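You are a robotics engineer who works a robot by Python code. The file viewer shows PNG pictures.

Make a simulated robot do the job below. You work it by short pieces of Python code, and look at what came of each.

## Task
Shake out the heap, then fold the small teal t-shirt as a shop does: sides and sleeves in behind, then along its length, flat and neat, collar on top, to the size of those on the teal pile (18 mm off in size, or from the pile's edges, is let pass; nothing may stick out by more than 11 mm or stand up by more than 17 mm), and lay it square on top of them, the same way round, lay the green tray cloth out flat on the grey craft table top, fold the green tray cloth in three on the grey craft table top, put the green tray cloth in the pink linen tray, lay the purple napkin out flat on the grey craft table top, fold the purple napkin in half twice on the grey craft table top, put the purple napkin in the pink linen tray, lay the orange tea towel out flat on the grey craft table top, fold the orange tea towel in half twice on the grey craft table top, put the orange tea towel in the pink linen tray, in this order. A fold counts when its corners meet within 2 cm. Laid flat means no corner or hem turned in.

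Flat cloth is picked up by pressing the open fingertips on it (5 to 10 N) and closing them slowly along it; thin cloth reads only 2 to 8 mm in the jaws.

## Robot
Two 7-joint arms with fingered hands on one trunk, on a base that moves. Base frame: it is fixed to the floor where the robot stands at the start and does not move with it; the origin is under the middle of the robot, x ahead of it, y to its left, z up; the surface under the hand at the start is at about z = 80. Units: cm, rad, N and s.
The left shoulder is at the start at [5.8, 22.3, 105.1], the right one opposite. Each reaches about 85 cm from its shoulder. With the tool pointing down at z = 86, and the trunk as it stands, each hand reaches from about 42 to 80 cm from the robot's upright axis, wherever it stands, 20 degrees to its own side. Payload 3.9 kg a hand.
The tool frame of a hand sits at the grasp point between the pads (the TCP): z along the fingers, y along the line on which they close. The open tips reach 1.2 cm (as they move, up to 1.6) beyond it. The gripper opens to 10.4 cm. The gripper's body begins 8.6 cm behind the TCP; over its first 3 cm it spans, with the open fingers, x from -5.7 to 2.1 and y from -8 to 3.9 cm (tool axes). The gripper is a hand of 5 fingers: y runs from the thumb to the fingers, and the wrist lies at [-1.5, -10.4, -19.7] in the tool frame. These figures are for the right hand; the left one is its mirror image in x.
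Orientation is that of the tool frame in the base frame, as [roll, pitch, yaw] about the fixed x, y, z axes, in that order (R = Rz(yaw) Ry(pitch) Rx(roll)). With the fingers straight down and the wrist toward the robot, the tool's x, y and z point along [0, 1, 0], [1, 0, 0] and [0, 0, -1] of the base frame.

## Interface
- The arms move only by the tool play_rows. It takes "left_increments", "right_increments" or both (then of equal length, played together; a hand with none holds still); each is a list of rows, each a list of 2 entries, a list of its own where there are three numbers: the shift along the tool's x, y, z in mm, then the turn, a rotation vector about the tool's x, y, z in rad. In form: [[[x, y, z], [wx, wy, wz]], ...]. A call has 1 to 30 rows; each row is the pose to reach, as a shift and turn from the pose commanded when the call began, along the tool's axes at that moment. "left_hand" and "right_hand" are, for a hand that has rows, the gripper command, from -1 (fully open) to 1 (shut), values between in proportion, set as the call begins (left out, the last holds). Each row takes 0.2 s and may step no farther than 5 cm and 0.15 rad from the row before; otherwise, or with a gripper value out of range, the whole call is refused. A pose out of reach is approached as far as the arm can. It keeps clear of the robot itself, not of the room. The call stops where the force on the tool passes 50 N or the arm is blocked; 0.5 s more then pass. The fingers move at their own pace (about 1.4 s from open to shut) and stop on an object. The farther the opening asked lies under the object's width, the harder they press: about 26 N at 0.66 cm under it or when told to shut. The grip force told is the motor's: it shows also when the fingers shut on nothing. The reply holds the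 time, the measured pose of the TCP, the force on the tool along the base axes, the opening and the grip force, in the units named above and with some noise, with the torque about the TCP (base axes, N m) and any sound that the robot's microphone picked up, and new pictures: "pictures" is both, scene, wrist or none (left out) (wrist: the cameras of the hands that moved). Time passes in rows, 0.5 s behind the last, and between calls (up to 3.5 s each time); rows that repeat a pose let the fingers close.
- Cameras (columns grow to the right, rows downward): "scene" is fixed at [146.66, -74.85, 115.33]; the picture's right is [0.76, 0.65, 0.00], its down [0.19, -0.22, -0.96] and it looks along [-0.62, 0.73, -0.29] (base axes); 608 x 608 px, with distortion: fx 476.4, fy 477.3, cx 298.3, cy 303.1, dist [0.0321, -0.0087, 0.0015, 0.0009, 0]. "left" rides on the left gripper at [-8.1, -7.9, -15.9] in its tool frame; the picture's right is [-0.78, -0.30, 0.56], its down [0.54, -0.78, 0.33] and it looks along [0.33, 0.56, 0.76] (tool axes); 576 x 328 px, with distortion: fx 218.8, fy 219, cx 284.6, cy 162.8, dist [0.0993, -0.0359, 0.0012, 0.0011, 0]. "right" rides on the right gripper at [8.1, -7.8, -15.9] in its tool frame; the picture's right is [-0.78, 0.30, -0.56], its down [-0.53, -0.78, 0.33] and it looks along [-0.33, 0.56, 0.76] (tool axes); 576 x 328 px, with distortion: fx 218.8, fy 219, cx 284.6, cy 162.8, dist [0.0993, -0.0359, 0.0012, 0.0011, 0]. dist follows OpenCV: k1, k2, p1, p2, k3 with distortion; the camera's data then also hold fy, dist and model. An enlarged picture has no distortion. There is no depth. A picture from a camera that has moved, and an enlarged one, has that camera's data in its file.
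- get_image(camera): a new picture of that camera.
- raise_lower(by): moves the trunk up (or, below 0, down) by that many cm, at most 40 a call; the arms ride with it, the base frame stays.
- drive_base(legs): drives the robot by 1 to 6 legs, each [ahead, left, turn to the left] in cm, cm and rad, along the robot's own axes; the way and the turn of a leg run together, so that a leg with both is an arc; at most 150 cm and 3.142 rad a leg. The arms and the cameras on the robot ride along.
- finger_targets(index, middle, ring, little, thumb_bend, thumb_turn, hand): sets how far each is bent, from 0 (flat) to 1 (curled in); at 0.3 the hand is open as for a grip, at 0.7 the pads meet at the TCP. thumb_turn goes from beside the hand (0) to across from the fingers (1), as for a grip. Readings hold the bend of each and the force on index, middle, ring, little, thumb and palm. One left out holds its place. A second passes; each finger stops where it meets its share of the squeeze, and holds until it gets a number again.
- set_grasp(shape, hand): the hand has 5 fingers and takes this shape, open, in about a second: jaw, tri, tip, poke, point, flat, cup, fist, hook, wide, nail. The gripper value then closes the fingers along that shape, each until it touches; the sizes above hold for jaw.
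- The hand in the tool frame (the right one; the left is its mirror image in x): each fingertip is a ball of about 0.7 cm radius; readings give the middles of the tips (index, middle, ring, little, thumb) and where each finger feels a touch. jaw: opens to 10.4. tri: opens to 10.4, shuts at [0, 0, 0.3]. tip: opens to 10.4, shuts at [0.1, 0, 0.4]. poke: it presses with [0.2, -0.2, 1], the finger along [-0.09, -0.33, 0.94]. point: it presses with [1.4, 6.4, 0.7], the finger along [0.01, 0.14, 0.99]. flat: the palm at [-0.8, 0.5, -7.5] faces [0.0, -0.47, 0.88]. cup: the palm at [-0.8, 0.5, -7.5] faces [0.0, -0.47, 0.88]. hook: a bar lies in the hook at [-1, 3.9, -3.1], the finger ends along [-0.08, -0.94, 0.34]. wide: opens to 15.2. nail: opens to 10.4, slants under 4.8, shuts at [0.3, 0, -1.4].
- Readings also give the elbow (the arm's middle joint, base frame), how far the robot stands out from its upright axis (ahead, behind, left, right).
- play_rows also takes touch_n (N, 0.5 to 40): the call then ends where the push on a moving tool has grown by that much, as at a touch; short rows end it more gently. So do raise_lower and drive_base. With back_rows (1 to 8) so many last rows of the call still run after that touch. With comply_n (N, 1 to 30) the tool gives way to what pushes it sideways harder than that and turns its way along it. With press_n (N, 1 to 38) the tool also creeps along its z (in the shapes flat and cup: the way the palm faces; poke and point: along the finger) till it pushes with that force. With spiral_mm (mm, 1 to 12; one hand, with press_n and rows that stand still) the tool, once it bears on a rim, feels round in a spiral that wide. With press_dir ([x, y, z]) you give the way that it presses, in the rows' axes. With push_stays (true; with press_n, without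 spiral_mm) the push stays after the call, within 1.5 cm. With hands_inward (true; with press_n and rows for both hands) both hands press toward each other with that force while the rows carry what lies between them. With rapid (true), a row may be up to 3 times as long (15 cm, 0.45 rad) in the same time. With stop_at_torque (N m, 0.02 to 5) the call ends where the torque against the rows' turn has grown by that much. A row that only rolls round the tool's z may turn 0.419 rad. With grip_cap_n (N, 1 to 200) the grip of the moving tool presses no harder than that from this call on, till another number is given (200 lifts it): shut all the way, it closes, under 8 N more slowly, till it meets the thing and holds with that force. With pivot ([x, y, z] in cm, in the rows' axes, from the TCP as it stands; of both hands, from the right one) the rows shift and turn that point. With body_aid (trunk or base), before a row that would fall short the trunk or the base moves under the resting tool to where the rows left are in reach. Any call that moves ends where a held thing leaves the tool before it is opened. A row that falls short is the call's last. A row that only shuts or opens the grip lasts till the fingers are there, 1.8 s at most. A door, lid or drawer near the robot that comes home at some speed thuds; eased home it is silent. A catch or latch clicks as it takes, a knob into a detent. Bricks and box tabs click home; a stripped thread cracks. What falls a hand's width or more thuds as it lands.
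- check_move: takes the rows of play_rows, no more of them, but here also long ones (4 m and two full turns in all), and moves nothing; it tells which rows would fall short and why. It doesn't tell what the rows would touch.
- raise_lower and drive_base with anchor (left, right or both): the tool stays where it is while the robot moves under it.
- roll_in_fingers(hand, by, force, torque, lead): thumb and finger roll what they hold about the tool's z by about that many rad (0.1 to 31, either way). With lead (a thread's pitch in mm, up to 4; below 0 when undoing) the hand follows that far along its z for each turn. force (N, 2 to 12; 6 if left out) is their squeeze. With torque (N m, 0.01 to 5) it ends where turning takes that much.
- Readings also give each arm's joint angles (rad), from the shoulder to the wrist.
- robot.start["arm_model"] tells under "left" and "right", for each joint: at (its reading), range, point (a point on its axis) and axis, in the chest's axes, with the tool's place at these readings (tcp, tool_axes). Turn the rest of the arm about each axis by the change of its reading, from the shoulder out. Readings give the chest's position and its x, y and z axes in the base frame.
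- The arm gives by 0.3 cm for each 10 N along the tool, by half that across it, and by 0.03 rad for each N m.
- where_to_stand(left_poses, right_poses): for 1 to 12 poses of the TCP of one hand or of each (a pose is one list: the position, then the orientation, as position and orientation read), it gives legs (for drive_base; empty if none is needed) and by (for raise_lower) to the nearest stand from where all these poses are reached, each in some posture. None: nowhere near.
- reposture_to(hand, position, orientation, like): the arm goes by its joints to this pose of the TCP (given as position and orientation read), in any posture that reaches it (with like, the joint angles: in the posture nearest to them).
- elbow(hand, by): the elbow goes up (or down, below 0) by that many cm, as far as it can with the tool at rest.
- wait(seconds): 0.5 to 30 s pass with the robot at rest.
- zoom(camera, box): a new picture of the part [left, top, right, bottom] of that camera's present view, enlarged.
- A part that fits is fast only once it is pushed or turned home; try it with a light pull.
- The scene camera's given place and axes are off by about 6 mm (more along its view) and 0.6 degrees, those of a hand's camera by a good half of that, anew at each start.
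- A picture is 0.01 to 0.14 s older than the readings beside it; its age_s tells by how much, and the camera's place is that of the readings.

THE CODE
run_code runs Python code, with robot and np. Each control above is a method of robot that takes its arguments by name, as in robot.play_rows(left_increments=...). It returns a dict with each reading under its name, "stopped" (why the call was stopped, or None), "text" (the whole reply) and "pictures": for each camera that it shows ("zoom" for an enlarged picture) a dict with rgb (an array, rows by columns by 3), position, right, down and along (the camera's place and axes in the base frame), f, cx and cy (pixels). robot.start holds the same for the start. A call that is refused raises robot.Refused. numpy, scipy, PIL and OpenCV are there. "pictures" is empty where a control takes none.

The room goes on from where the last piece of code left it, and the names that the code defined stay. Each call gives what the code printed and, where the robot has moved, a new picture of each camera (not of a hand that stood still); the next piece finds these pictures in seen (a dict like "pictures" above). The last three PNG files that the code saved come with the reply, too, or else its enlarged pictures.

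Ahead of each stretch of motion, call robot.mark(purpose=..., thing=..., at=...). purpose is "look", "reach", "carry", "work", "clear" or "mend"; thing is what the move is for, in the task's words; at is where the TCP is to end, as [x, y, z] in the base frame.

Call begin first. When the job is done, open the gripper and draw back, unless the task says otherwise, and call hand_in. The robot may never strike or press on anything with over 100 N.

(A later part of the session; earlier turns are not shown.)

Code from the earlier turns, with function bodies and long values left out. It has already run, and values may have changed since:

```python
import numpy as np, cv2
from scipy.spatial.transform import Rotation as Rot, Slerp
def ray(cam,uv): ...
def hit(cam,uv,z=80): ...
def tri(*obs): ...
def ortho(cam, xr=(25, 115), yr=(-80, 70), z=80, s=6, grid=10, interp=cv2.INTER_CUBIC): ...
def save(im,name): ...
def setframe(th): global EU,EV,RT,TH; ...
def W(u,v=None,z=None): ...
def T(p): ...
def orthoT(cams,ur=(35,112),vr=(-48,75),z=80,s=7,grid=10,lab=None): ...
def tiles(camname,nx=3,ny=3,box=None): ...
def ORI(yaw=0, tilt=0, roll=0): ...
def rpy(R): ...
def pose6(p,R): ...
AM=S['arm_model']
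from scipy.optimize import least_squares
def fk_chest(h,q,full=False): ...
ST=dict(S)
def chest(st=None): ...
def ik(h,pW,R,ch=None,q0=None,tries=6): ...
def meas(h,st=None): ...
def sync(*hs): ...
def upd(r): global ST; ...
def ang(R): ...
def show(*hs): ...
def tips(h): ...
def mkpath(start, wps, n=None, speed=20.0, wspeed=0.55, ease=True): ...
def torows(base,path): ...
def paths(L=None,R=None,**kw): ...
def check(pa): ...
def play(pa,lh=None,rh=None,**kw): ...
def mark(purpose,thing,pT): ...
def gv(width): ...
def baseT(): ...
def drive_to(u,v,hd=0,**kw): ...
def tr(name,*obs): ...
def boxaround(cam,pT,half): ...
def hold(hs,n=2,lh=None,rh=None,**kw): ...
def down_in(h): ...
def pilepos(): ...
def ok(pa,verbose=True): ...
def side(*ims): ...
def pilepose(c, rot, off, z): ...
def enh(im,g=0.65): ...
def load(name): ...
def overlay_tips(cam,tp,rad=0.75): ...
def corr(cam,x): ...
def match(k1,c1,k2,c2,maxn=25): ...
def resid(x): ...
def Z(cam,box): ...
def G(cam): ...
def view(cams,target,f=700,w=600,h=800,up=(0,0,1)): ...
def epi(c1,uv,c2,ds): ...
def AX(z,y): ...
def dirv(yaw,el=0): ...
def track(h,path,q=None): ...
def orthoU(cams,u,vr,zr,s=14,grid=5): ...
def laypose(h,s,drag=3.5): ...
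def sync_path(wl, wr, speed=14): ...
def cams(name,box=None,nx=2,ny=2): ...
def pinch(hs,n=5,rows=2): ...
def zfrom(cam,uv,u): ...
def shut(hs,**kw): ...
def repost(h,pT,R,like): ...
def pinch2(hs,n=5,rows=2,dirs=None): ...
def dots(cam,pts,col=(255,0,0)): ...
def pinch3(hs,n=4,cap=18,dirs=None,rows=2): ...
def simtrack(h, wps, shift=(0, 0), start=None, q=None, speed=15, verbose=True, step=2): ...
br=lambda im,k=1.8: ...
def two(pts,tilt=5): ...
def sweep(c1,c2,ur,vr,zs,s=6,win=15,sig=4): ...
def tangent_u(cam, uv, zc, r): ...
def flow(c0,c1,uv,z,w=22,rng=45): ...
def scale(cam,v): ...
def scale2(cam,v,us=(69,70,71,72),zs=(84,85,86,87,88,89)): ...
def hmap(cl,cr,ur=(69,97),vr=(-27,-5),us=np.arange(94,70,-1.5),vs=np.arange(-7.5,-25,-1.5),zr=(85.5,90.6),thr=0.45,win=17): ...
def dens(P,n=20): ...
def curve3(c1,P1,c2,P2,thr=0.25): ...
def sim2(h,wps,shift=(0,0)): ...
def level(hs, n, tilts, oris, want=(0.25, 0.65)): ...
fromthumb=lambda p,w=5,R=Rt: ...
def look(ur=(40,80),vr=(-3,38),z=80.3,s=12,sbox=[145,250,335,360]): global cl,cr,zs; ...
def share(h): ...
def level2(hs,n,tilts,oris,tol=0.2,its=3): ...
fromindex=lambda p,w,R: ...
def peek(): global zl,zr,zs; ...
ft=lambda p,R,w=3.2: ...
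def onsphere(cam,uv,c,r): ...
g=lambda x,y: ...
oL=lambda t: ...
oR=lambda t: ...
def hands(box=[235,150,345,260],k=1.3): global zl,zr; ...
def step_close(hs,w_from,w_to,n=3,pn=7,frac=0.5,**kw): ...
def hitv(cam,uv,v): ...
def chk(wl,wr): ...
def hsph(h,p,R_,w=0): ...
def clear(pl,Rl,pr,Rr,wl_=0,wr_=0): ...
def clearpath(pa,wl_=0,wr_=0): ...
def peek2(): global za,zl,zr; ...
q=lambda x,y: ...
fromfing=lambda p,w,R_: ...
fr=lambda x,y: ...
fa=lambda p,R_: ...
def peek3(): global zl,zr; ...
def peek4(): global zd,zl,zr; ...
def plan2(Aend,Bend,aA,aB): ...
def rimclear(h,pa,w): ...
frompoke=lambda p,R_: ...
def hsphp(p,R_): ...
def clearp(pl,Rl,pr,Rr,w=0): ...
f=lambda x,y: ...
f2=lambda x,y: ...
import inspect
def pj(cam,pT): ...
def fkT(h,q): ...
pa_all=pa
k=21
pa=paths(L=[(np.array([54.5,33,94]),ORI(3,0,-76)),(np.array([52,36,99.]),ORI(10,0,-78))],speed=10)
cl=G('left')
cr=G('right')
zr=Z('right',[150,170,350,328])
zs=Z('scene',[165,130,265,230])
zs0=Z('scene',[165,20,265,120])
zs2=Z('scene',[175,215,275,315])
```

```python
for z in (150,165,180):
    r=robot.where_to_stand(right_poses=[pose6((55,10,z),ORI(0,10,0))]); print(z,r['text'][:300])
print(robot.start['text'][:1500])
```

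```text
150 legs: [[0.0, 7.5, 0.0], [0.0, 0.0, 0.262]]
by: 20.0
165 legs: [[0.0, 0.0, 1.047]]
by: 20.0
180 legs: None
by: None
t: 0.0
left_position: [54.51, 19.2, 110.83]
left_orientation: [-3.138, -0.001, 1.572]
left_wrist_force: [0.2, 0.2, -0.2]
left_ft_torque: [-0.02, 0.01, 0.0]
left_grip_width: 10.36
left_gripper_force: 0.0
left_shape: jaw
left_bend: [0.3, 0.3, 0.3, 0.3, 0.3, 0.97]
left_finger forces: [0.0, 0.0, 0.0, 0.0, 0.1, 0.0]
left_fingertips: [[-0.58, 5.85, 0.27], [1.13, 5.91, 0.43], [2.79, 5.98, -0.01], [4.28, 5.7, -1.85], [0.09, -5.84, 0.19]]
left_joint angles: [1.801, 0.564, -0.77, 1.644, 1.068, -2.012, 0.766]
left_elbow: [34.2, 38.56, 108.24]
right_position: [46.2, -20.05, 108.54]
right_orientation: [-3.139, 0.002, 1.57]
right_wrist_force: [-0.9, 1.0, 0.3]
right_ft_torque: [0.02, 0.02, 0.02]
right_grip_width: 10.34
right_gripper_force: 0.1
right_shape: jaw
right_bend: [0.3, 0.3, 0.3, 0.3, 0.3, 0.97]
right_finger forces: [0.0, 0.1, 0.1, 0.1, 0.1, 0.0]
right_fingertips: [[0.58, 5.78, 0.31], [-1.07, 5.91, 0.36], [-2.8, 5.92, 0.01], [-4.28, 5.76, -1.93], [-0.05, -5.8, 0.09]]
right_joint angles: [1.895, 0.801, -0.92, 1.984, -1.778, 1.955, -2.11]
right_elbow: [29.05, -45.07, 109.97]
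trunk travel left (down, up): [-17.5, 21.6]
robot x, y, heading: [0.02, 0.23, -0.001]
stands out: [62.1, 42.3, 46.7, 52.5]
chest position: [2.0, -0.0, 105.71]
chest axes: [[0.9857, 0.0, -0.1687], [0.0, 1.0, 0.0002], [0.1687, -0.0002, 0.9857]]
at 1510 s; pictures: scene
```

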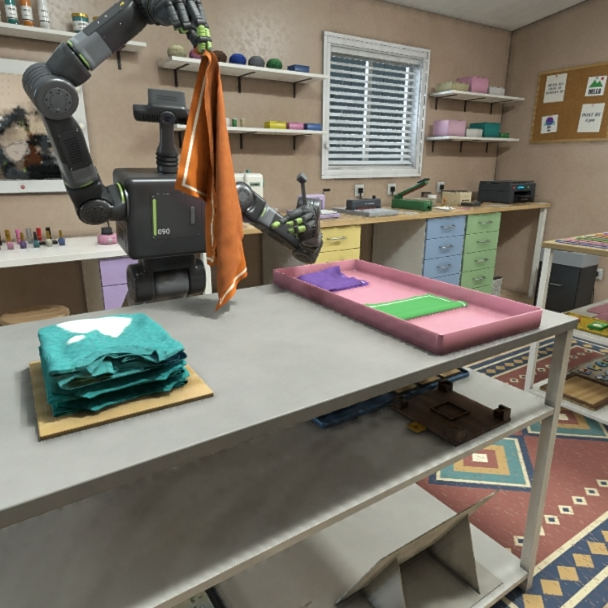

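```python
print(ST['trunk travel left (down, up)'], ST['chest position'], ST['chest axes'])
rg={h:np.array(AM[h]['range']) for h in AM}
def marg(h,q): return float(np.min(np.minimum(q-rg[h][:,0],rg[h][:,1]-q)))
c,Rc=chest()
def best(h,p,R_,dz=0,q0=None,n=5):
    ch=(c+np.array([0,0,dz]),Rc); q0=np.array(ST[h+'_joint angles']) if q0 is None else q0
    pc=Rc.T@(W(p)-ch[0]); Rr=Rc.T@R_; lo,hi=rg[h][:,0]+0.01,rg[h][:,1]-0.01
    def f_(q):
        P,Rt_=fk_chest(h,q); m=np.minimum(q-rg[h][:,0],rg[h][:,1]-q)
        return np.r_[(P-pc),20*Rot.from_matrix(Rt_@Rr.T).as_rotvec(),0.02*(q-q0),0.6*np.maximum(0,0.35-m)]
    r=least_squares(f_,np.clip(q0,lo+1e-3,hi-1e-3),bounds=(lo,hi),max_nfev=50)
    return np.linalg.norm(r.fun[:6]),marg(h,r.x),r.x
for dz in (0,20):
  for yr in (-45,-60,-75):
    for (u,v,z) in [(58,5,128),(58,15,128),(65,5,128),(65,15,128),(50,10,128),(58,10,136)]:
        e,m,qq=best('right',(u,v,z),ORI(yr,28,10),dz)
        al=np.radians(250+yr); pl=np.array([u+8*np.cos(al),v+8*np.sin(al),z-31])
        o=[]
        for rl in (-30,-50,-70):
            for mis in (0,-20):
                e2,m2,q2=best('left',pl,ORI(160+yr+mis,0,rl),dz); o.append('%.2f'%m2 if e2<0.2 else ' -- ')
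        print(dz,yr,(u,v,z),'R','%.2f'%m if e<0.2 else '--','L',o)
```

```text
[-16.5, 22.6] [14.27, 15.15, 104.69] [[0.9442, -0.2748, -0.1813], [0.2793, 0.9602, -0.0011], [0.1744, -0.0496, 0.9834]]
0 -45 (58, 5, 128) R 0.14 L [' -- ', ' -- ', ' -- ', ' -- ', ' -- ', ' -- ']
0 -45 (58, 15, 128) R 0.14 L [' -- ', ' -- ', ' -- ', ' -- ', ' -- ', ' -- ']
0 -45 (65, 5, 128) R 0.26 L [' -- ', ' -- ', ' -- ', ' -- ', ' -- ', ' -- ']
0 -45 (65, 15, 128) R 0.26 L [' -- ', ' -- ', ' -- ', ' -- ', ' -- ', ' -- ']
0 -45 (50, 10, 128) R 0.02 L [' -- ', ' -- ', ' -- ', ' -- ', ' -- ', ' -- ']
0 -45 (58, 10, 136) R 0.11 L [' -- ', ' -- ', ' -- ', ' -- ', ' -- ', ' -- ']
0 -60 (58, 5, 128) R 0.06 L [' -- ', ' -- ', ' -- ', ' -- ', ' -- ', ' -- ']
0 -60 (58, 15, 128) R 0.08 L [' -- ', ' -- ', ' -- ', ' -- ', ' -- ', ' -- ']
0 -60 (65, 5, 128) R 0.19 L [' -- ', ' -- ', ' -- ', ' -- ', ' -- ', ' -- ']
0 -60 (65, 15, 128) R 0.08 L [' -- ', ' -- ', ' -- ', ' -- ', ' -- ', '0.01']
0 -60 (50, 10, 128) R -- L [' -- ', ' -- ', ' -- ', ' -- ', ' -- ', ' -- ']
0 -60 (58, 10, 136) R 0.08 L [' -- ', '0.02', ' -- ', ' -- ', ' -- ', ' -- ']
0 -75 (58, 5, 128) R 0.02 L [' -- ', ' -- ', ' -- ', ' -- ', ' -- ', ' -- ']
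0 -75 (58, 15, 128) R -- L [' -- ', ' -- ', ' -- ', ' -- ', ' -- ', '0.06']
0 -75 (65, 5, 128) R 0.06 L [' -- ', '0.12', ' -- ', ' -- ', ' -- ', '0.01']
0 -75 (65, 15, 128) R -- L [' -- ', '0.06', ' -- ', ' -- ', '0.01', '0.15']
0 -75 (50, 10, 128) R -- L [' -- ', ' -- ', ' -- ', ' -- ', ' -- ', ' -- ']
0 -75 (58, 10, 136) R -- L ['0.01', '0.09', ' -- ', ' -- ', ' -- ', ' -- ']
20 -45 (58, 5, 128) R 0.27 L [' -- ', ' -- ', ' -- ', ' -- ', ' -- ', ' -- ']
20 -45 (58, 15, 128) R 0.27 L [' -- ', ' -- ', ' -- ', ' -- ', ' -- ', '0.01']
20 -45 (65, 5, 128) R 0.35 L [' -- ', ' -- ', ' -- ', ' -- ', ' -- ', ' -- ']
20 -45 (65, 15, 128) R 0.35 L [' -- ', ' -- ', ' -- ', ' -- ', ' -- ', '0.01']
20 -45 (50, 10, 128) R 0.17 L [' -- ', ' -- ', ' -- ', ' -- ', ' -- ', ' -- ']
20 -45 (58, 10, 136) R 0.21 L [' -- ', ' -- ', ' -- ', ' -- ', ' -- ', ' -- ']
20 -60 (58, 5, 128) R 0.21 L [' -- ', ' -- ', ' -- ', ' -- ', ' -- ', ' -- ']
20 -60 (58, 15, 128) R 0.22 L [' -- ', ' -- ', ' -- ', '0.04', ' -- ', '0.20']
20 -60 (65, 5, 128) R 0.31 L [' -- ', ' -- ', ' -- ', ' -- ', ' -- ', '0.01']
20 -60 (65, 15, 128) R 0.22 L [' -- ', ' -- ', ' -- ', '0.08', '0.01', '0.21']
20 -60 (50, 10, 128) R 0.12 L [' -- ', ' -- ', ' -- ', ' -- ', ' -- ', '0.07']
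20 -60 (58, 10, 136) R 0.13 L [' -- ', ' -- ', ' -- ', ' -- ', ' -- ', '0.01']
20 -75 (58, 5, 128) R 0.17 L [' -- ', ' -- ', ' -- ', '0.05', ' -- ', '0.20']
20 -75 (58, 15, 128) R 0.10 L [' -- ', '0.03', '0.03', '0.25', '0.18', '0.37']
20 -75 (65, 5, 128) R 0.19 L [' -- ', ' -- ', ' -- ', '0.10', '0.01', '0.22']
20 -75 (65, 15, 128) R 0.08 L [' -- ', '0.09', '0.06', '0.28', '0.19', '0.36']
20 -75 (50, 10, 128) R 0.09 L [' -- ', ' -- ', ' -- ', '0.14', '0.06', '0.33']
20 -75 (58, 10, 136) R 0.08 L [' -- ', ' -- ', ' -- ', '0.01', '0.01', '0.22']
at 1510 s; pictures: none, as the robot has not moved
```

```python
for dz in (0,20):
  for yr in (110,130,150):
   for (ti,ro) in ((28,10),(10,-10),(15,-40)):
    for (u,v,z) in [(45,18,128),(52,22,128),(45,28,128)]:
        e,m,qq=best('right',(u,v,z),ORI(yr,ti,ro),dz)
        al=np.radians(250+yr); pl=np.array([u+8*np.cos(al),v+8*np.sin(al),z-31])
        o=[]
        if ti==28:
          for rl in (-30,-50,-70):
            for mis in (0,20):
                e2,m2,q2=best('left',pl,ORI(-200+yr+mis,0,rl),dz); o.append('%.2f'%m2 if e2<0.2 else ' -- ')
        print(dz,yr,ti,ro,(u,v,z),'R','%.2f'%m if e<0.2 else '--','L',o)
```

```text
0 110 28 10 (45, 18, 128) R 0.34 L ['0.35', '0.51', '0.30', '0.37', '0.09', '0.35']
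0 110 28 10 (52, 22, 128) R 0.17 L ['0.33', '0.35', ' -- ', '0.34', ' -- ', '0.21']
0 110 28 10 (45, 28, 128) R 0.40 L ['0.34', '0.35', '0.21', '0.35', '0.01', '0.34']
0 110 10 -10 (45, 18, 128) R 0.35 L []
0 110 10 -10 (52, 22, 128) R 0.34 L []
0 110 10 -10 (45, 28, 128) R 0.36 L []
0 110 15 -40 (45, 18, 128) R 0.65 L []
0 110 15 -40 (52, 22, 128) R 0.69 L []
0 110 15 -40 (45, 28, 128) R 0.70 L []
0 130 28 10 (45, 18, 128) R 0.01 L ['0.46', '0.66', '0.35', '0.52', '0.35', '0.55']
0 130 28 10 (52, 22, 128) R -- L ['0.35', '0.57', '0.34', '0.49', '0.20', '0.35']
0 130 28 10 (45, 28, 128) R 0.01 L ['0.35', '0.45', '0.34', '0.51', '0.31', '0.47']
0 130 10 -10 (45, 18, 128) R 0.17 L []
0 130 10 -10 (52, 22, 128) R -- L []
0 130 10 -10 (45, 28, 128) R 0.23 L []
0 130 15 -40 (45, 18, 128) R 0.56 L []
0 130 15 -40 (52, 22, 128) R 0.55 L []
0 130 15 -40 (45, 28, 128) R 0.62 L []
0 150 28 10 (45, 18, 128) R -- L ['0.59', '0.46', '0.48', '0.51', '0.59', '0.57']
0 150 28 10 (52, 22, 128) R -- L ['0.53', '0.70', '0.46', '0.74', '0.38', '0.71']
0 150 28 10 (45, 28, 128) R -- L ['0.41', '0.47', '0.40', '0.58', '0.49', '0.66']
0 150 10 -10 (45, 18, 128) R -- L []
0 150 10 -10 (52, 22, 128) R -- L []
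0 150 10 -10 (45, 28, 128) R -- L []
0 150 15 -40 (45, 18, 128) R 0.35 L []
0 150 15 -40 (52, 22, 128) R 0.32 L []
0 150 15 -40 (45, 28, 128) R 0.49 L []
20 110 28 10 (45, 18, 128) R 0.48 L ['0.51', '0.72', '0.34', '0.48', ' -- ', '0.35']
20 110 28 10 (52, 22, 128) R 0.40 L ['0.35', '0.48', ' -- ', '0.35', ' -- ', ' -- ']
20 110 28 10 (45, 28, 128) R 0.59 L ['0.40', '0.66', '0.34', '0.35', ' -- ', '0.34']
20 110 10 -10 (45, 18, 128) R 0.53 L []
20 110 10 -10 (52, 22, 128) R 0.56 L []
20 110 10 -10 (45, 28, 128) R 0.67 L []
20 110 15 -40 (45, 18, 128) R 0.27 L []
20 110 15 -40 (52, 22, 128) R 0.53 L []
20 110 15 -40 (45, 28, 128) R 0.38 L []
20 130 28 10 (45, 18, 128) R 0.31 L ['0.71', '0.69', '0.52', '0.78', '0.35', '0.50']
20 130 28 10 (52, 22, 128) R 0.18 L ['0.50', '0.48', '0.34', '0.49', ' -- ', '0.35']
20 130 28 10 (45, 28, 128) R 0.35 L ['0.58', '0.74', '0.37', '0.67', '0.34', '0.35']
20 130 10 -10 (45, 18, 128) R 0.35 L []
20 130 10 -10 (52, 22, 128) R 0.35 L []
20 130 10 -10 (45, 28, 128) R 0.46 L []
20 130 15 -40 (45, 18, 128) R 0.47 L []
20 130 15 -40 (52, 22, 128) R 0.75 L []
20 130 15 -40 (45, 28, 128) R 0.56 L []
20 150 28 10 (45, 18, 128) R 0.02 L ['0.68', '0.47', '0.77', '0.63', '0.48', '0.81']
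20 150 28 10 (52, 22, 128) R -- L ['0.56', '0.74', '0.50', '0.76', '0.35', '0.66']
20 150 28 10 (45, 28, 128) R 0.05 L ['0.70', '0.49', '0.61', '0.69', '0.35', '0.74']
20 150 10 -10 (45, 18, 128) R 0.32 L []
20 150 10 -10 (52, 22, 128) R 0.22 L []
20 150 10 -10 (45, 28, 128) R 0.35 L []
20 150 15 -40 (45, 18, 128) R 0.58 L []
20 150 15 -40 (52, 22, 128) R 0.55 L []
20 150 15 -40 (45, 28, 128) R 0.65 L []
at 1510 s; pictures: none, as the robot has not moved
```

```python
for dz in (0,10):
  for yr in (115,130):
   for (ti,ro) in ((28,10),(22,-5),(20,-20)):
    o=[]
    for (u,v,z) in [(44,18,138),(48,22,138),(44,26,138),(40,24,138)]:
        e,m,qq=best('right',(u,v,z),ORI(yr,ti,ro),dz); o.append('%.2f'%m if e<0.2 else ' -- ')
    print(dz,yr,ti,ro,o,np.round(qq,2))
zs=Z('scene',[160,130,260,230]); zs2=Z('scene',[175,215,275,315]); save(side(zs['rgb'],zs2['rgb']),'a.png')
```

```text
0 115 28 10 [' -- ', ' -- ', ' -- ', '0.19'] [ 2.43 -0.02 -0.79  0.56  2.54 -1.82 -0.46]
0 115 22 -5 ['0.14', ' -- ', '0.16', '0.31'] [ 2.5   0.09 -0.95  0.74  2.52 -1.7  -0.57]
0 115 20 -20 ['0.35', '0.34', '0.39', '0.40'] [ 2.42  0.13 -0.71  1.    2.17 -1.61 -0.51]
0 130 28 10 [' -- ', ' -- ', ' -- ', ' -- '] [ 2.49 -0.12 -0.99  0.31  2.85 -2.   -0.66]
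0 130 22 -5 [' -- ', ' -- ', ' -- ', '0.01'] [ 2.56 -0.12 -0.86  0.31  2.56 -2.   -0.81]
0 130 20 -20 ['0.16', ' -- ', '0.20', '0.33'] [ 2.49  0.1  -0.91  0.79  2.52 -1.68 -0.83]
10 115 28 10 ['0.29', '0.22', '0.35', '0.38'] [ 2.04  0.09 -0.63  1.18  2.34 -1.63 -0.3 ]
10 115 22 -5 ['0.35', '0.35', '0.42', '0.43'] [ 2.11  0.16 -0.67  1.3   2.22 -1.57 -0.35]
10 115 20 -20 ['0.44', '0.47', '0.56', '0.54'] [ 2.13  0.24 -0.67  1.49  2.07 -1.46 -0.37]
10 130 28 10 ['0.04', ' -- ', '0.07', '0.21'] [ 2.11  0.01 -0.74  0.94  2.56 -1.8  -0.54]
10 130 22 -5 ['0.21', '0.13', '0.28', '0.35'] [ 2.18  0.13 -0.82  1.11  2.49 -1.66 -0.65]
10 130 20 -20 ['0.35', '0.35', '0.45', '0.46'] [ 2.11  0.18 -0.68  1.33  2.26 -1.55 -0.64]
at 1510 s; pictures: a.png
```

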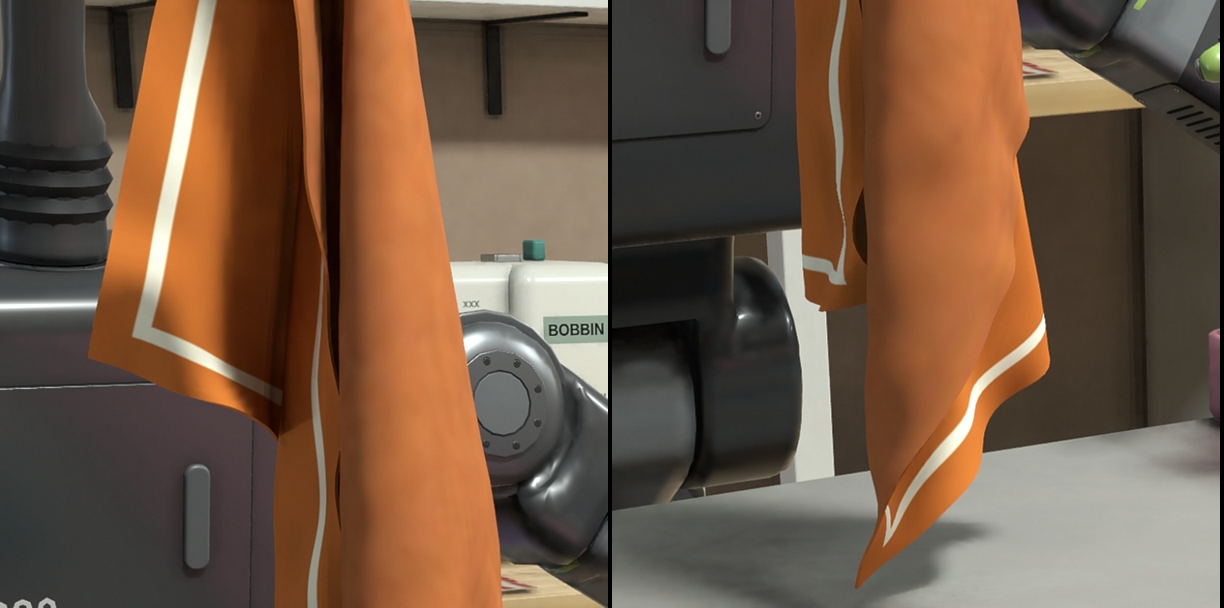

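```python
RRn=ORI(122,22,-14); PRn=np.array([45,22,137.8])
wr=[(np.array([52,17,138.]),ORI(60,26,0)),(PRn,RRn)]
wl=[(np.array([58,36,106.]),ORI(-25,0,-62)),(np.array([61,29,112.]),ORI(-62,0,-45))]
pa=sync_path(wl,wr,speed=10); print(len(pa['left'])); print(sim2('right',wr)); print(sim2('left',wl)); clearpath(pa,4.4,0)
if ok(pa):
    mark('reach','orange tea towel',wl[-1][0])
    play(pa); upd(robot.wait(seconds=2)); show()
    zs=Z('scene',[100,10,400,310]); save(zs['rgb'],'a.png'); cl=G('left'); save(cl['rgb'],'b.png')
```

```text
20
(np.float64(0.0), array([ 2.42,  0.02, -1.39,  0.53,  1.49, -1.84, -0.81]), array([ 2.71,  0.42, -0.76,  1.23,  2.3 , -1.37,  0.92]), array([ 2.47,  0.02, -0.76,  0.53,  2.3 , -1.84, -0.81]), array([ 37.,  -3., 127.]))
(np.float64(0.0), array([ 0.38,  0.26, -0.57,  0.73,  1.45, -1.98, -0.  ]), array([ 1.81,  0.95,  0.08,  2.28,  1.89, -0.8 ,  1.26]), array([ 1.81,  0.26, -0.57,  0.73,  1.83, -1.98, -0.  ]), array([ 45.,  49., 108.]))
clearance (21.4, 21, 1) row 19 of 20
OK
L T [ 61.01  29.   111.93] ytr [-61.8   0.  -45.1] F [-0.5  0.5  0.9] w 4.4 gf 0.0 ff [0.0, 0.0, 0.0, 0.1, 0.1, 0.0] q [ 1.82  0.3  -0.63  0.78  1.91 -1.95  0.02]
R T [ 44.92  21.89 137.83] ytr [121.9  22.1 -13.8] F [-0.3  0.  -0.5] w 0.01 gf 10.3 ff [0.0, 0.1, 0.1, 0.0, 0.0, 0.0] q [ 2.46  0.03 -0.74  0.56  2.29 -1.83 -0.78]
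  t 1517.1 stopped None
at 1518 s; pictures: scene, right, left, a.png, b.png
```

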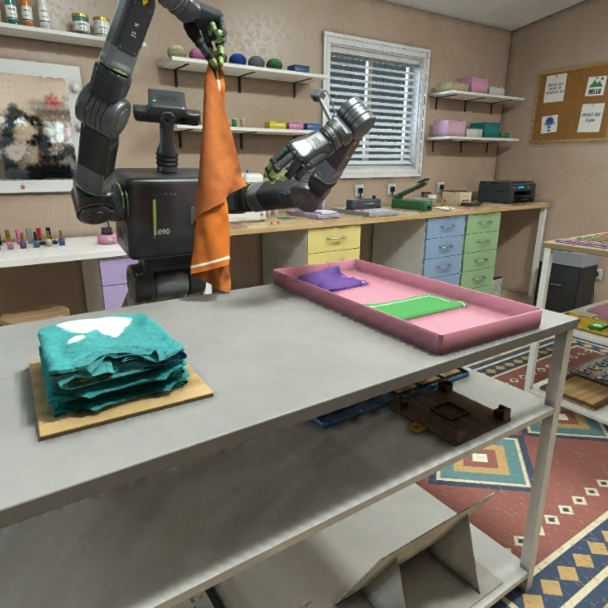

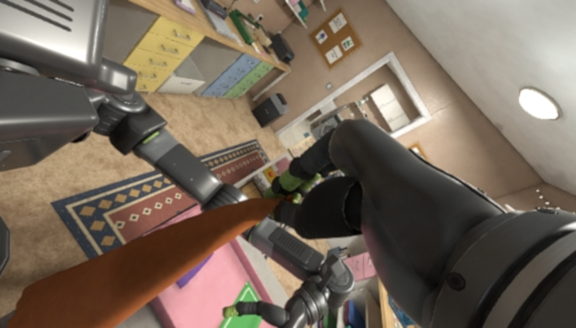

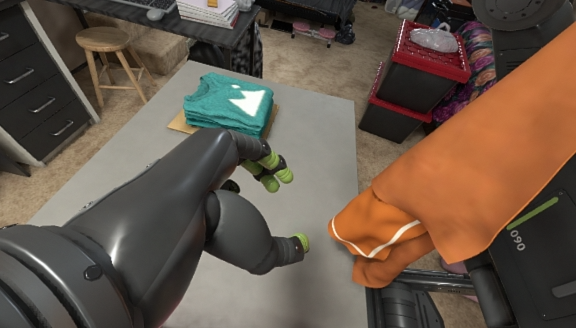

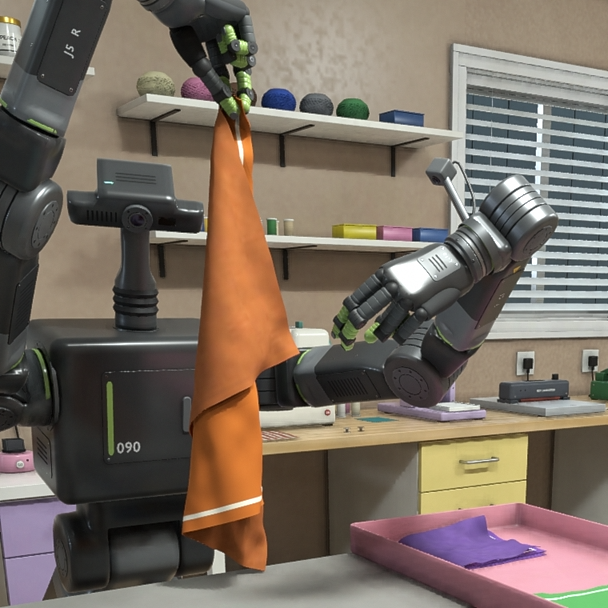

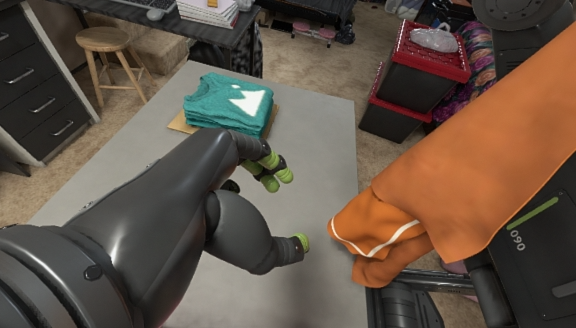

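```python
zs=Z('scene',[185,130,265,220]); zl=Z('left',[360,110,576,300]); zr=Z('right',[0,160,300,328])
save(side(zs['rgb'],zl['rgb']),'a.png'); save(br(zr['rgb'],1.5),'b.png'); print(zs['rgb'].shape,zl['rgb'].shape)
```

```text
(608, 608, 3) (326, 576, 3)
at 1520 s; pictures: a.png, b.png
```

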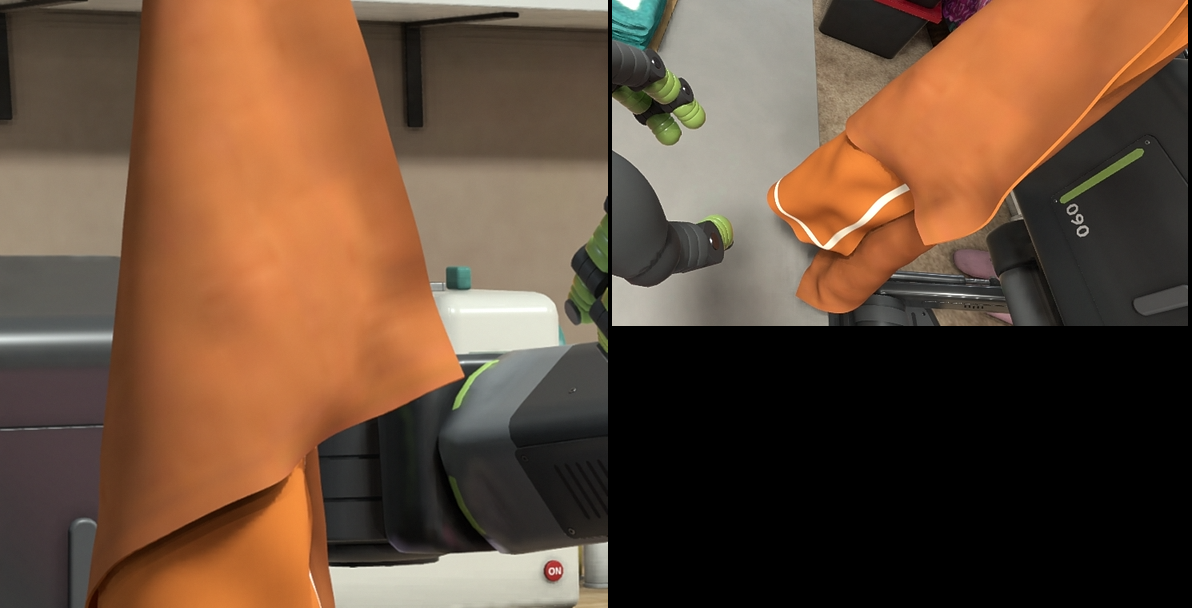

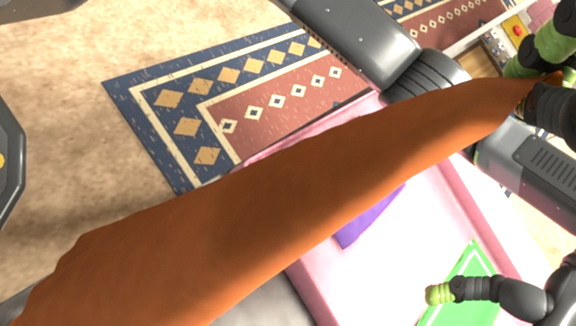

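```python
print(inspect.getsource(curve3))
for cand in [(923-612,245),(985-612,228)]:
    C1=tr('C1',(zs,(464,376)),(zl,cand))
e1=curve3(zs,[(464,376),(436,310),(410,210),(380,100),(352,0)],zl,[(311,245),(345,238),(372,229),(400,190),(450,132),(510,68),(576,0)],0.6)
print(np.round(e1,1))
e2=curve3(zs,[(464,376),(400,405),(318,445),(290,478),(200,520),(130,555)],zl,[(311,245),(301,215),(296,186),(270,165),(236,138)],0.6)
print(np.round(e2,1))
```

```text
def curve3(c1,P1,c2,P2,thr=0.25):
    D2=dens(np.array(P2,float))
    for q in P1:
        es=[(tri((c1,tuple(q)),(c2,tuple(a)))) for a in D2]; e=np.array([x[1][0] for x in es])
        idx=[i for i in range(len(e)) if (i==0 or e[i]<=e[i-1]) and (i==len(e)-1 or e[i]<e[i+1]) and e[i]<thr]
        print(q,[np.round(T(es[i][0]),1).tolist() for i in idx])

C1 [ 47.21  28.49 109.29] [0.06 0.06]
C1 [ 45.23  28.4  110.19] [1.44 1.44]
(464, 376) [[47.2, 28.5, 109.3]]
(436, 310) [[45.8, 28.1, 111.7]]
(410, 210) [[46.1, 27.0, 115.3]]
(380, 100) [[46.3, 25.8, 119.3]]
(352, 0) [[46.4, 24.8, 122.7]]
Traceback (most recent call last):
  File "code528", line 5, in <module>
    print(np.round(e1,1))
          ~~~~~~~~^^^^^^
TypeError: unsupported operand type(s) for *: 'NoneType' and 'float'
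at 1520 s; pictures: none, as the robot has not moved
```

```python
curve3(zs,[(450,345),(436,310),(423,260)],zl,[(311,245),(345,238),(372,229),(400,190),(450,132),(510,68),(576,0)],0.6)
curve3(zs,[(432,390),(400,405),(360,425),(318,445),(290,478),(200,520),(130,555)],zl,[(311,245),(301,215),(296,186),(270,165),(236,138)],0.6)
```

```text
(450, 345) [[46.5, 28.3, 110.4]]
(436, 310) [[45.8, 28.1, 111.7]]
(423, 260) [[45.8, 27.6, 113.5]]
(432, 390) [[46.9, 27.3, 108.8]]
(400, 405) [[46.6, 26.1, 108.2]]
(360, 425) [[46.1, 24.6, 107.5]]
(318, 445) [[45.5, 23.1, 106.7]]
(290, 478) [[44.6, 22.3, 105.5]]
(200, 520) [[47.9, 17.6, 104.1]]
(130, 555) []
at 1520 s; pictures: none, as the robot has not moved
```

```python
RL=ORI(-18,5,-65); PL=np.array([46.0,26.8,110.0]); zl_=T(RL[:,2]); pre=PL-5*zl_; print(np.round(pre,1))
wl=[(np.array([54,34,112.5]),ORI(-40,3,-55)),(pre,RL)]
pa=paths(L=wl,speed=11); print(sim2('left',wl)); clearpath(pa,4.4,0)
if ok(pa):
    mark('reach','orange tea towel',PL)
    play(pa,lh=gv(4.0)); show('left'); print(np.round(tips('left'),1))
    zs=Z('scene',[200,135,280,215]); zl=Z('left',[230,120,430,300]); save(side(zs['rgb'],br(zl['rgb'],1.2)),'a.png')
```

```text
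[ 47.2  31.2 112.1]
(np.float64(0.0), array([ 1.16,  0.36, -0.6 ,  0.89,  1.88, -1.91,  0.1 ]), array([ 1.76,  0.94, -0.23,  2.12,  2.02, -1.18,  1.11]), array([ 1.16,  0.94, -0.23,  2.12,  1.88, -1.18,  1.11]), array([31., 67., 95.]))
clearance (21.6, 21, 1) row 0 of 10
OK
L T [ 47.16  31.15 111.92] ytr [-18.4   5.1 -64.8] F [-0.8  0.1 -0.8] w 4.11 gf 0.1 ff [0.0, 0.0, 0.1, 0.1, 0.0, 0.1] q [ 1.2   1.02 -0.32  2.12  1.94 -1.1   1.08]
  t 1522.1 stopped None
[[ 49.4  29.7 112.8]
 [ 49.8  30.2 111.2]
 [ 48.3  37.1 111.9]
 [ 48.7  38.2 111.2]
 [ 44.4  31.8 111.6]]
at 1522 s; pictures: scene, left, a.png
```

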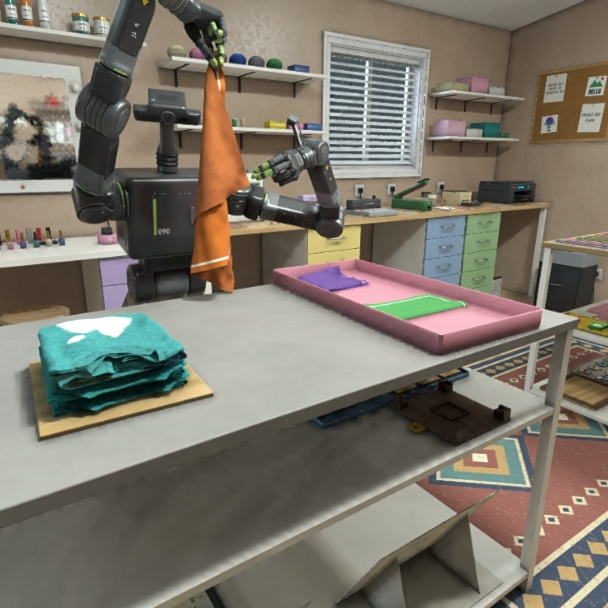

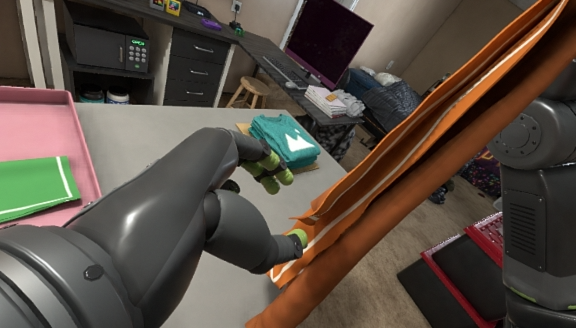

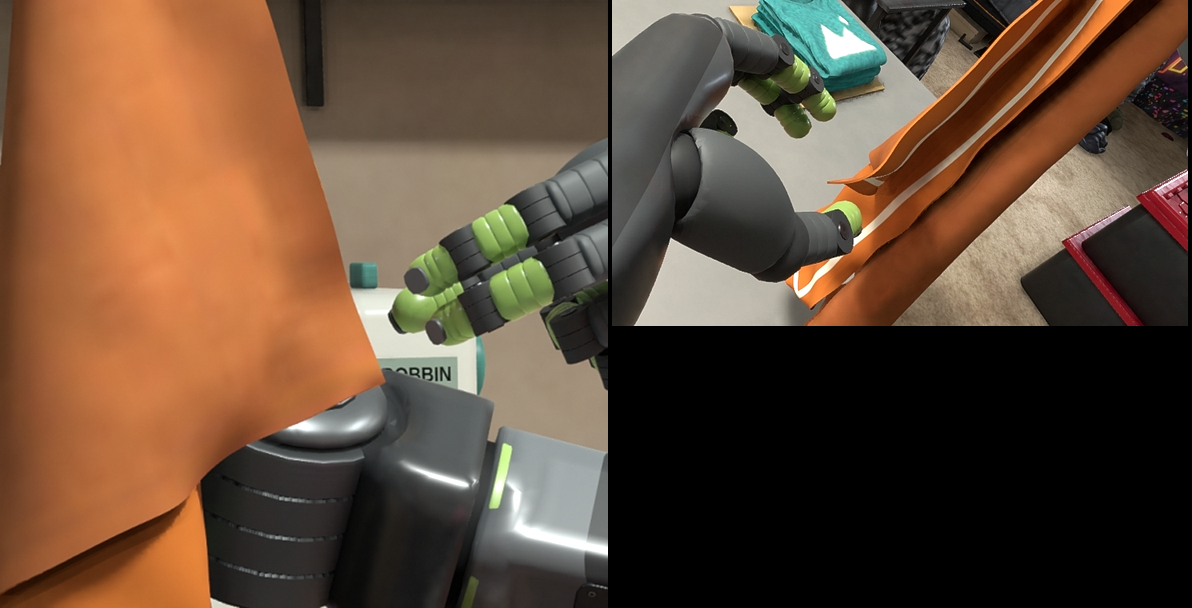

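```python
zs=Z('scene',[200,135,280,215]); zl=Z('left',[230,120,430,300]); save(side(zs['rgb'],br(zl['rgb'],1.2)),'a.png')
print(pj(zs,C1),pj(zl,C1),pj(zs,PL),pj(zl,PL))
```

```text
[338.4 354.7] [250.  197.8] [306.6 362. ] [257.3 178. ]
at 1523 s; pictures: a.png
```

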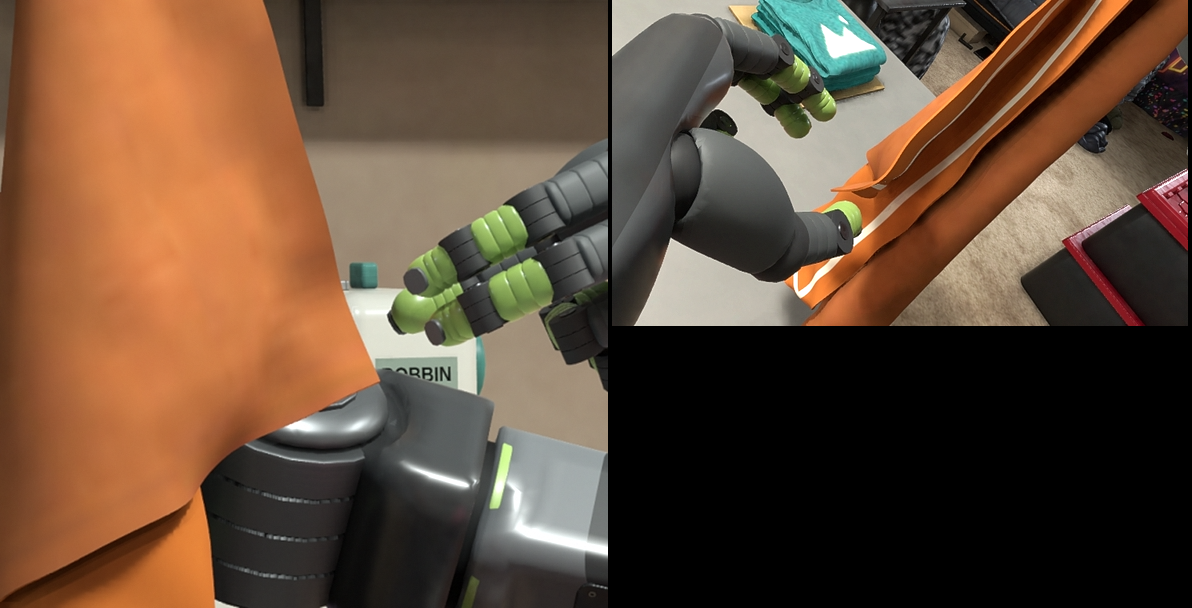

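```python
C1=tr('C1',(zs,(380,381)),(zl,(832-612,190)))
curve3(zs,[(362,345),(345,305),(333,260)],zl,[(220,190),(245,191),(268,181),(290,155),(330,115),(380,55),(430,0)],0.6)
```

```text
C1 [ 46.55  29.2  109.4 ] [0.1 0.1]
(362, 345) [[45.7, 29.0, 110.5]]
(345, 305) [[45.2, 28.7, 111.8]]
(333, 260) [[45.3, 28.2, 113.4]]
at 1523 s; pictures: none, as the robot has not moved
```

```python
PL=np.array([45.6,27.4,109.9]); mark('reach','orange tea towel',PL)
pa=paths(L=[(PL,RL)],speed=5)
if ok(pa): play(pa)
show('left')
zs=Z('scene',[200,135,280,215]); zl=Z('left',[230,120,430,300]); save(side(zs['rgb'],br(zl['rgb'],1.2)),'a.png')
```

```text
OK
L T [ 45.5   27.35 109.9 ] ytr [-18.3   5.  -64.9] F [ 0.8  0.2 -0.4] w 4.11 gf 0.0 ff [0.0, 0.0, 0.0, 0.0, 0.0, 0.0] q [ 1.18  0.99 -0.38  2.25  1.81 -1.01  1.2 ]
  t 1524.4 stopped None
at 1524 s; pictures: scene, left, a.png
```

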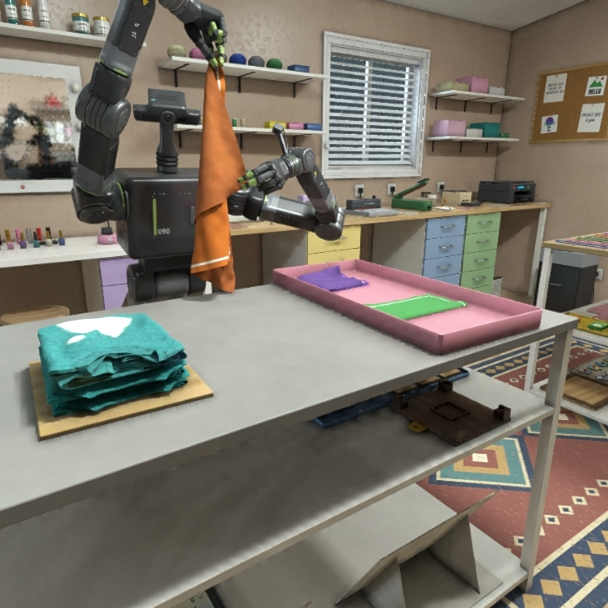

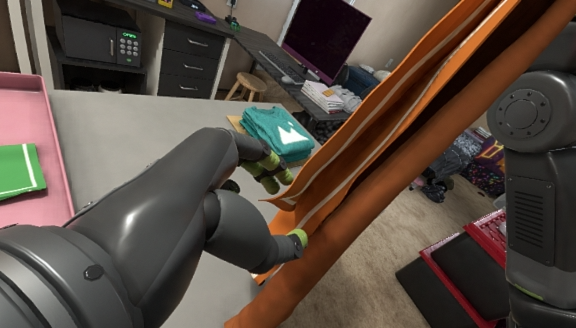

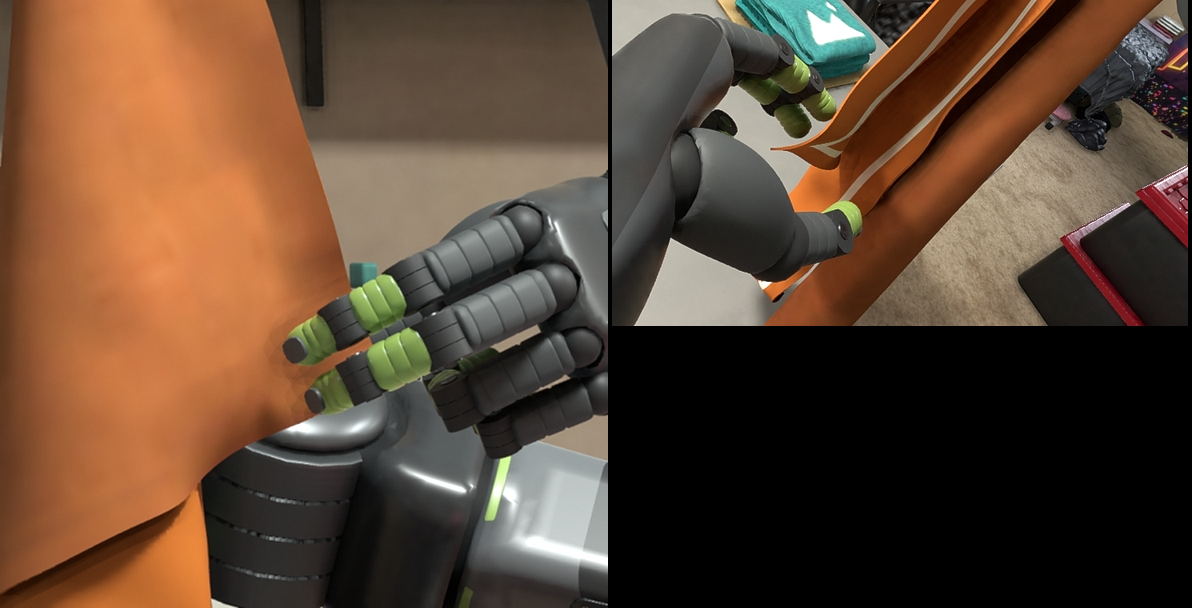

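```python
hold(['left'],5,lh=1,grip_cap_n=10.5); show()
zs=Z('scene',[200,135,280,215]); zl=Z('left',[230,120,430,300]); save(side(zs['rgb'],br(zl['rgb'],1.2)),'a.png')
print(np.linalg.norm(meas('left')[0]-meas('right')[0]))
```

```text
L T [ 45.51  27.38 109.93] ytr [-18.3   5.1 -64.9] F [-0.6 -0.2 -0.1] w 0.0 gf 10.6 ff [0.0, 0.1, 0.0, 0.0, 0.1, 0.1] q [ 1.18  0.99 -0.38  2.25  1.81 -1.01  1.2 ]
R T [ 45.07  21.9  137.73] ytr [121.9  22.1 -13.8] F [0.4 0.5 0.4] w 0.01 gf 10.4 ff [0.0, 0.0, 0.1, 0.1, 0.0, 0.0] q [ 2.46  0.03 -0.74  0.56  2.29 -1.83 -0.78]
  t 1527.3 stopped None
28.33861852666779
at 1528 s; pictures: scene, left, a.png
```

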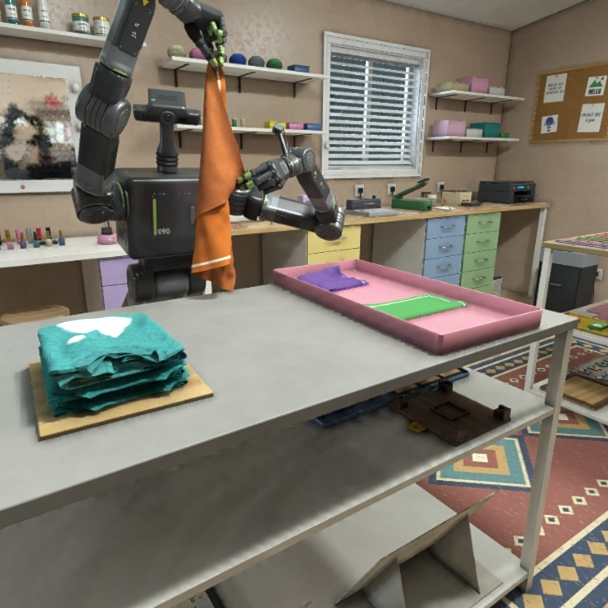

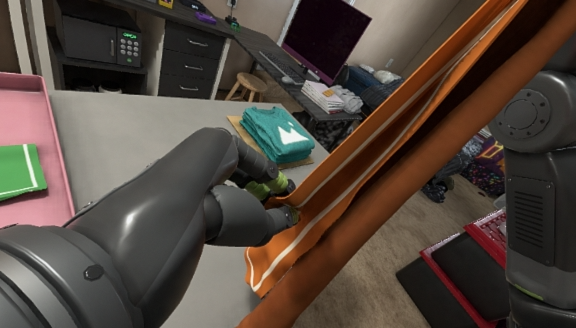

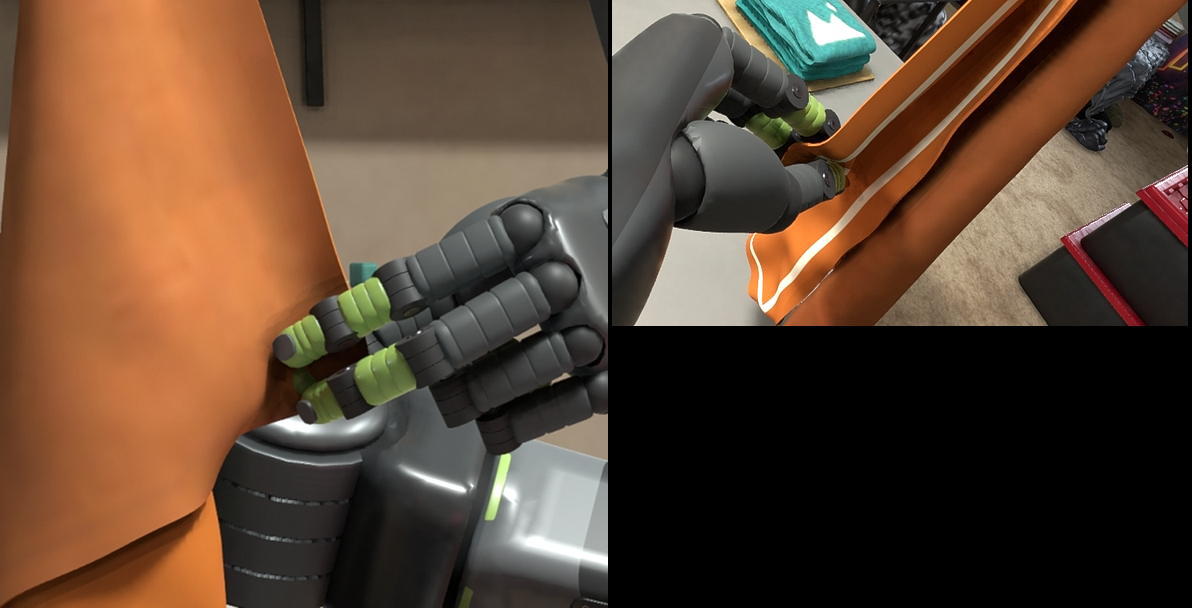

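```python
wl=[(np.array([48,35,119.]),ORI(-18,12,-52)),(np.array([50,37.5,131.]),ORI(-15,20,-35)),(np.array([52,36,137.]),ORI(-12,24,-18))]
wr=[(np.array([45.5,16,136.5]),ORI(128,20,-17)),(np.array([46,10.5,132.]),ORI(135,16,-22)),(np.array([46,10.5,127.]),ORI(140,12,-28))]
pa=sync_path(wl,wr,speed=11); d=[np.linalg.norm(a[0]-b[0]) for a,b in zip(pa['left'],pa['right'])]; print(np.round(d,1))
print(sim2('right',wr)); print(sim2('left',wl)); clearpath(pa)
if ok(pa):
    mark('work','orange tea towel',wl[-1][0])
    play(pa); show()
    zs=Z('scene',[110,10,390,290]); save(zs['rgb'],'a.png'); zs2=Z('scene',[140,50,230,140]); save(zs2['rgb'],'b.png')
```

```text
[27.9 27.4 27.  26.6 26.3 26.1 25.9 25.9 26.2 26.7 27.1 27.3 27.3 27.3 27.6 28. ]
(np.float64(0.0), array([ 2.08,  0.05, -0.73,  0.56,  2.3 , -1.98, -1.01]), array([ 2.45,  0.38, -0.62,  1.2 ,  2.36, -1.87, -0.82]), array([ 2.08,  0.38, -0.62,  1.2 ,  2.34, -1.88, -1.01]), array([ 42., -15., 116.]))
(np.float64(0.0), array([ 1.22,  0.6 , -0.74,  1.35,  1.45, -1.78,  0.7 ]), array([ 2.37,  1.02, -0.34,  2.21,  1.92, -1.06,  1.16]), array([ 2.37,  0.6 , -0.74,  1.35,  1.45, -1.78,  0.7 ]), array([ 35.,  58., 122.]))
clearance (20.9, 21, 1) row 0 of 16
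OK
L T [ 51.93  35.76 136.9 ] ytr [-12.3  23.5 -17.8] F [-1.8 -8.1 -3.2] w 0.0 gf 10.5 ff [0.0, 0.0, 0.0, 0.0, 0.0, 0.1] q [ 2.38  0.6  -0.75  1.35  1.46 -1.79  0.7 ]
R T [ 46.21  10.27 126.96] ytr [140.3  12.1 -28.4] F [2.7 8.9 3.9] w 0.01 gf 10.8 ff [0.0, 0.0, 0.0, 0.1, 0.0, 0.0] q [ 2.1   0.4  -0.66  1.2   2.38 -1.86 -1.02]
  t 1532.7 stopped None
at 1533 s; pictures: scene, right, left, a.png, b.png
```

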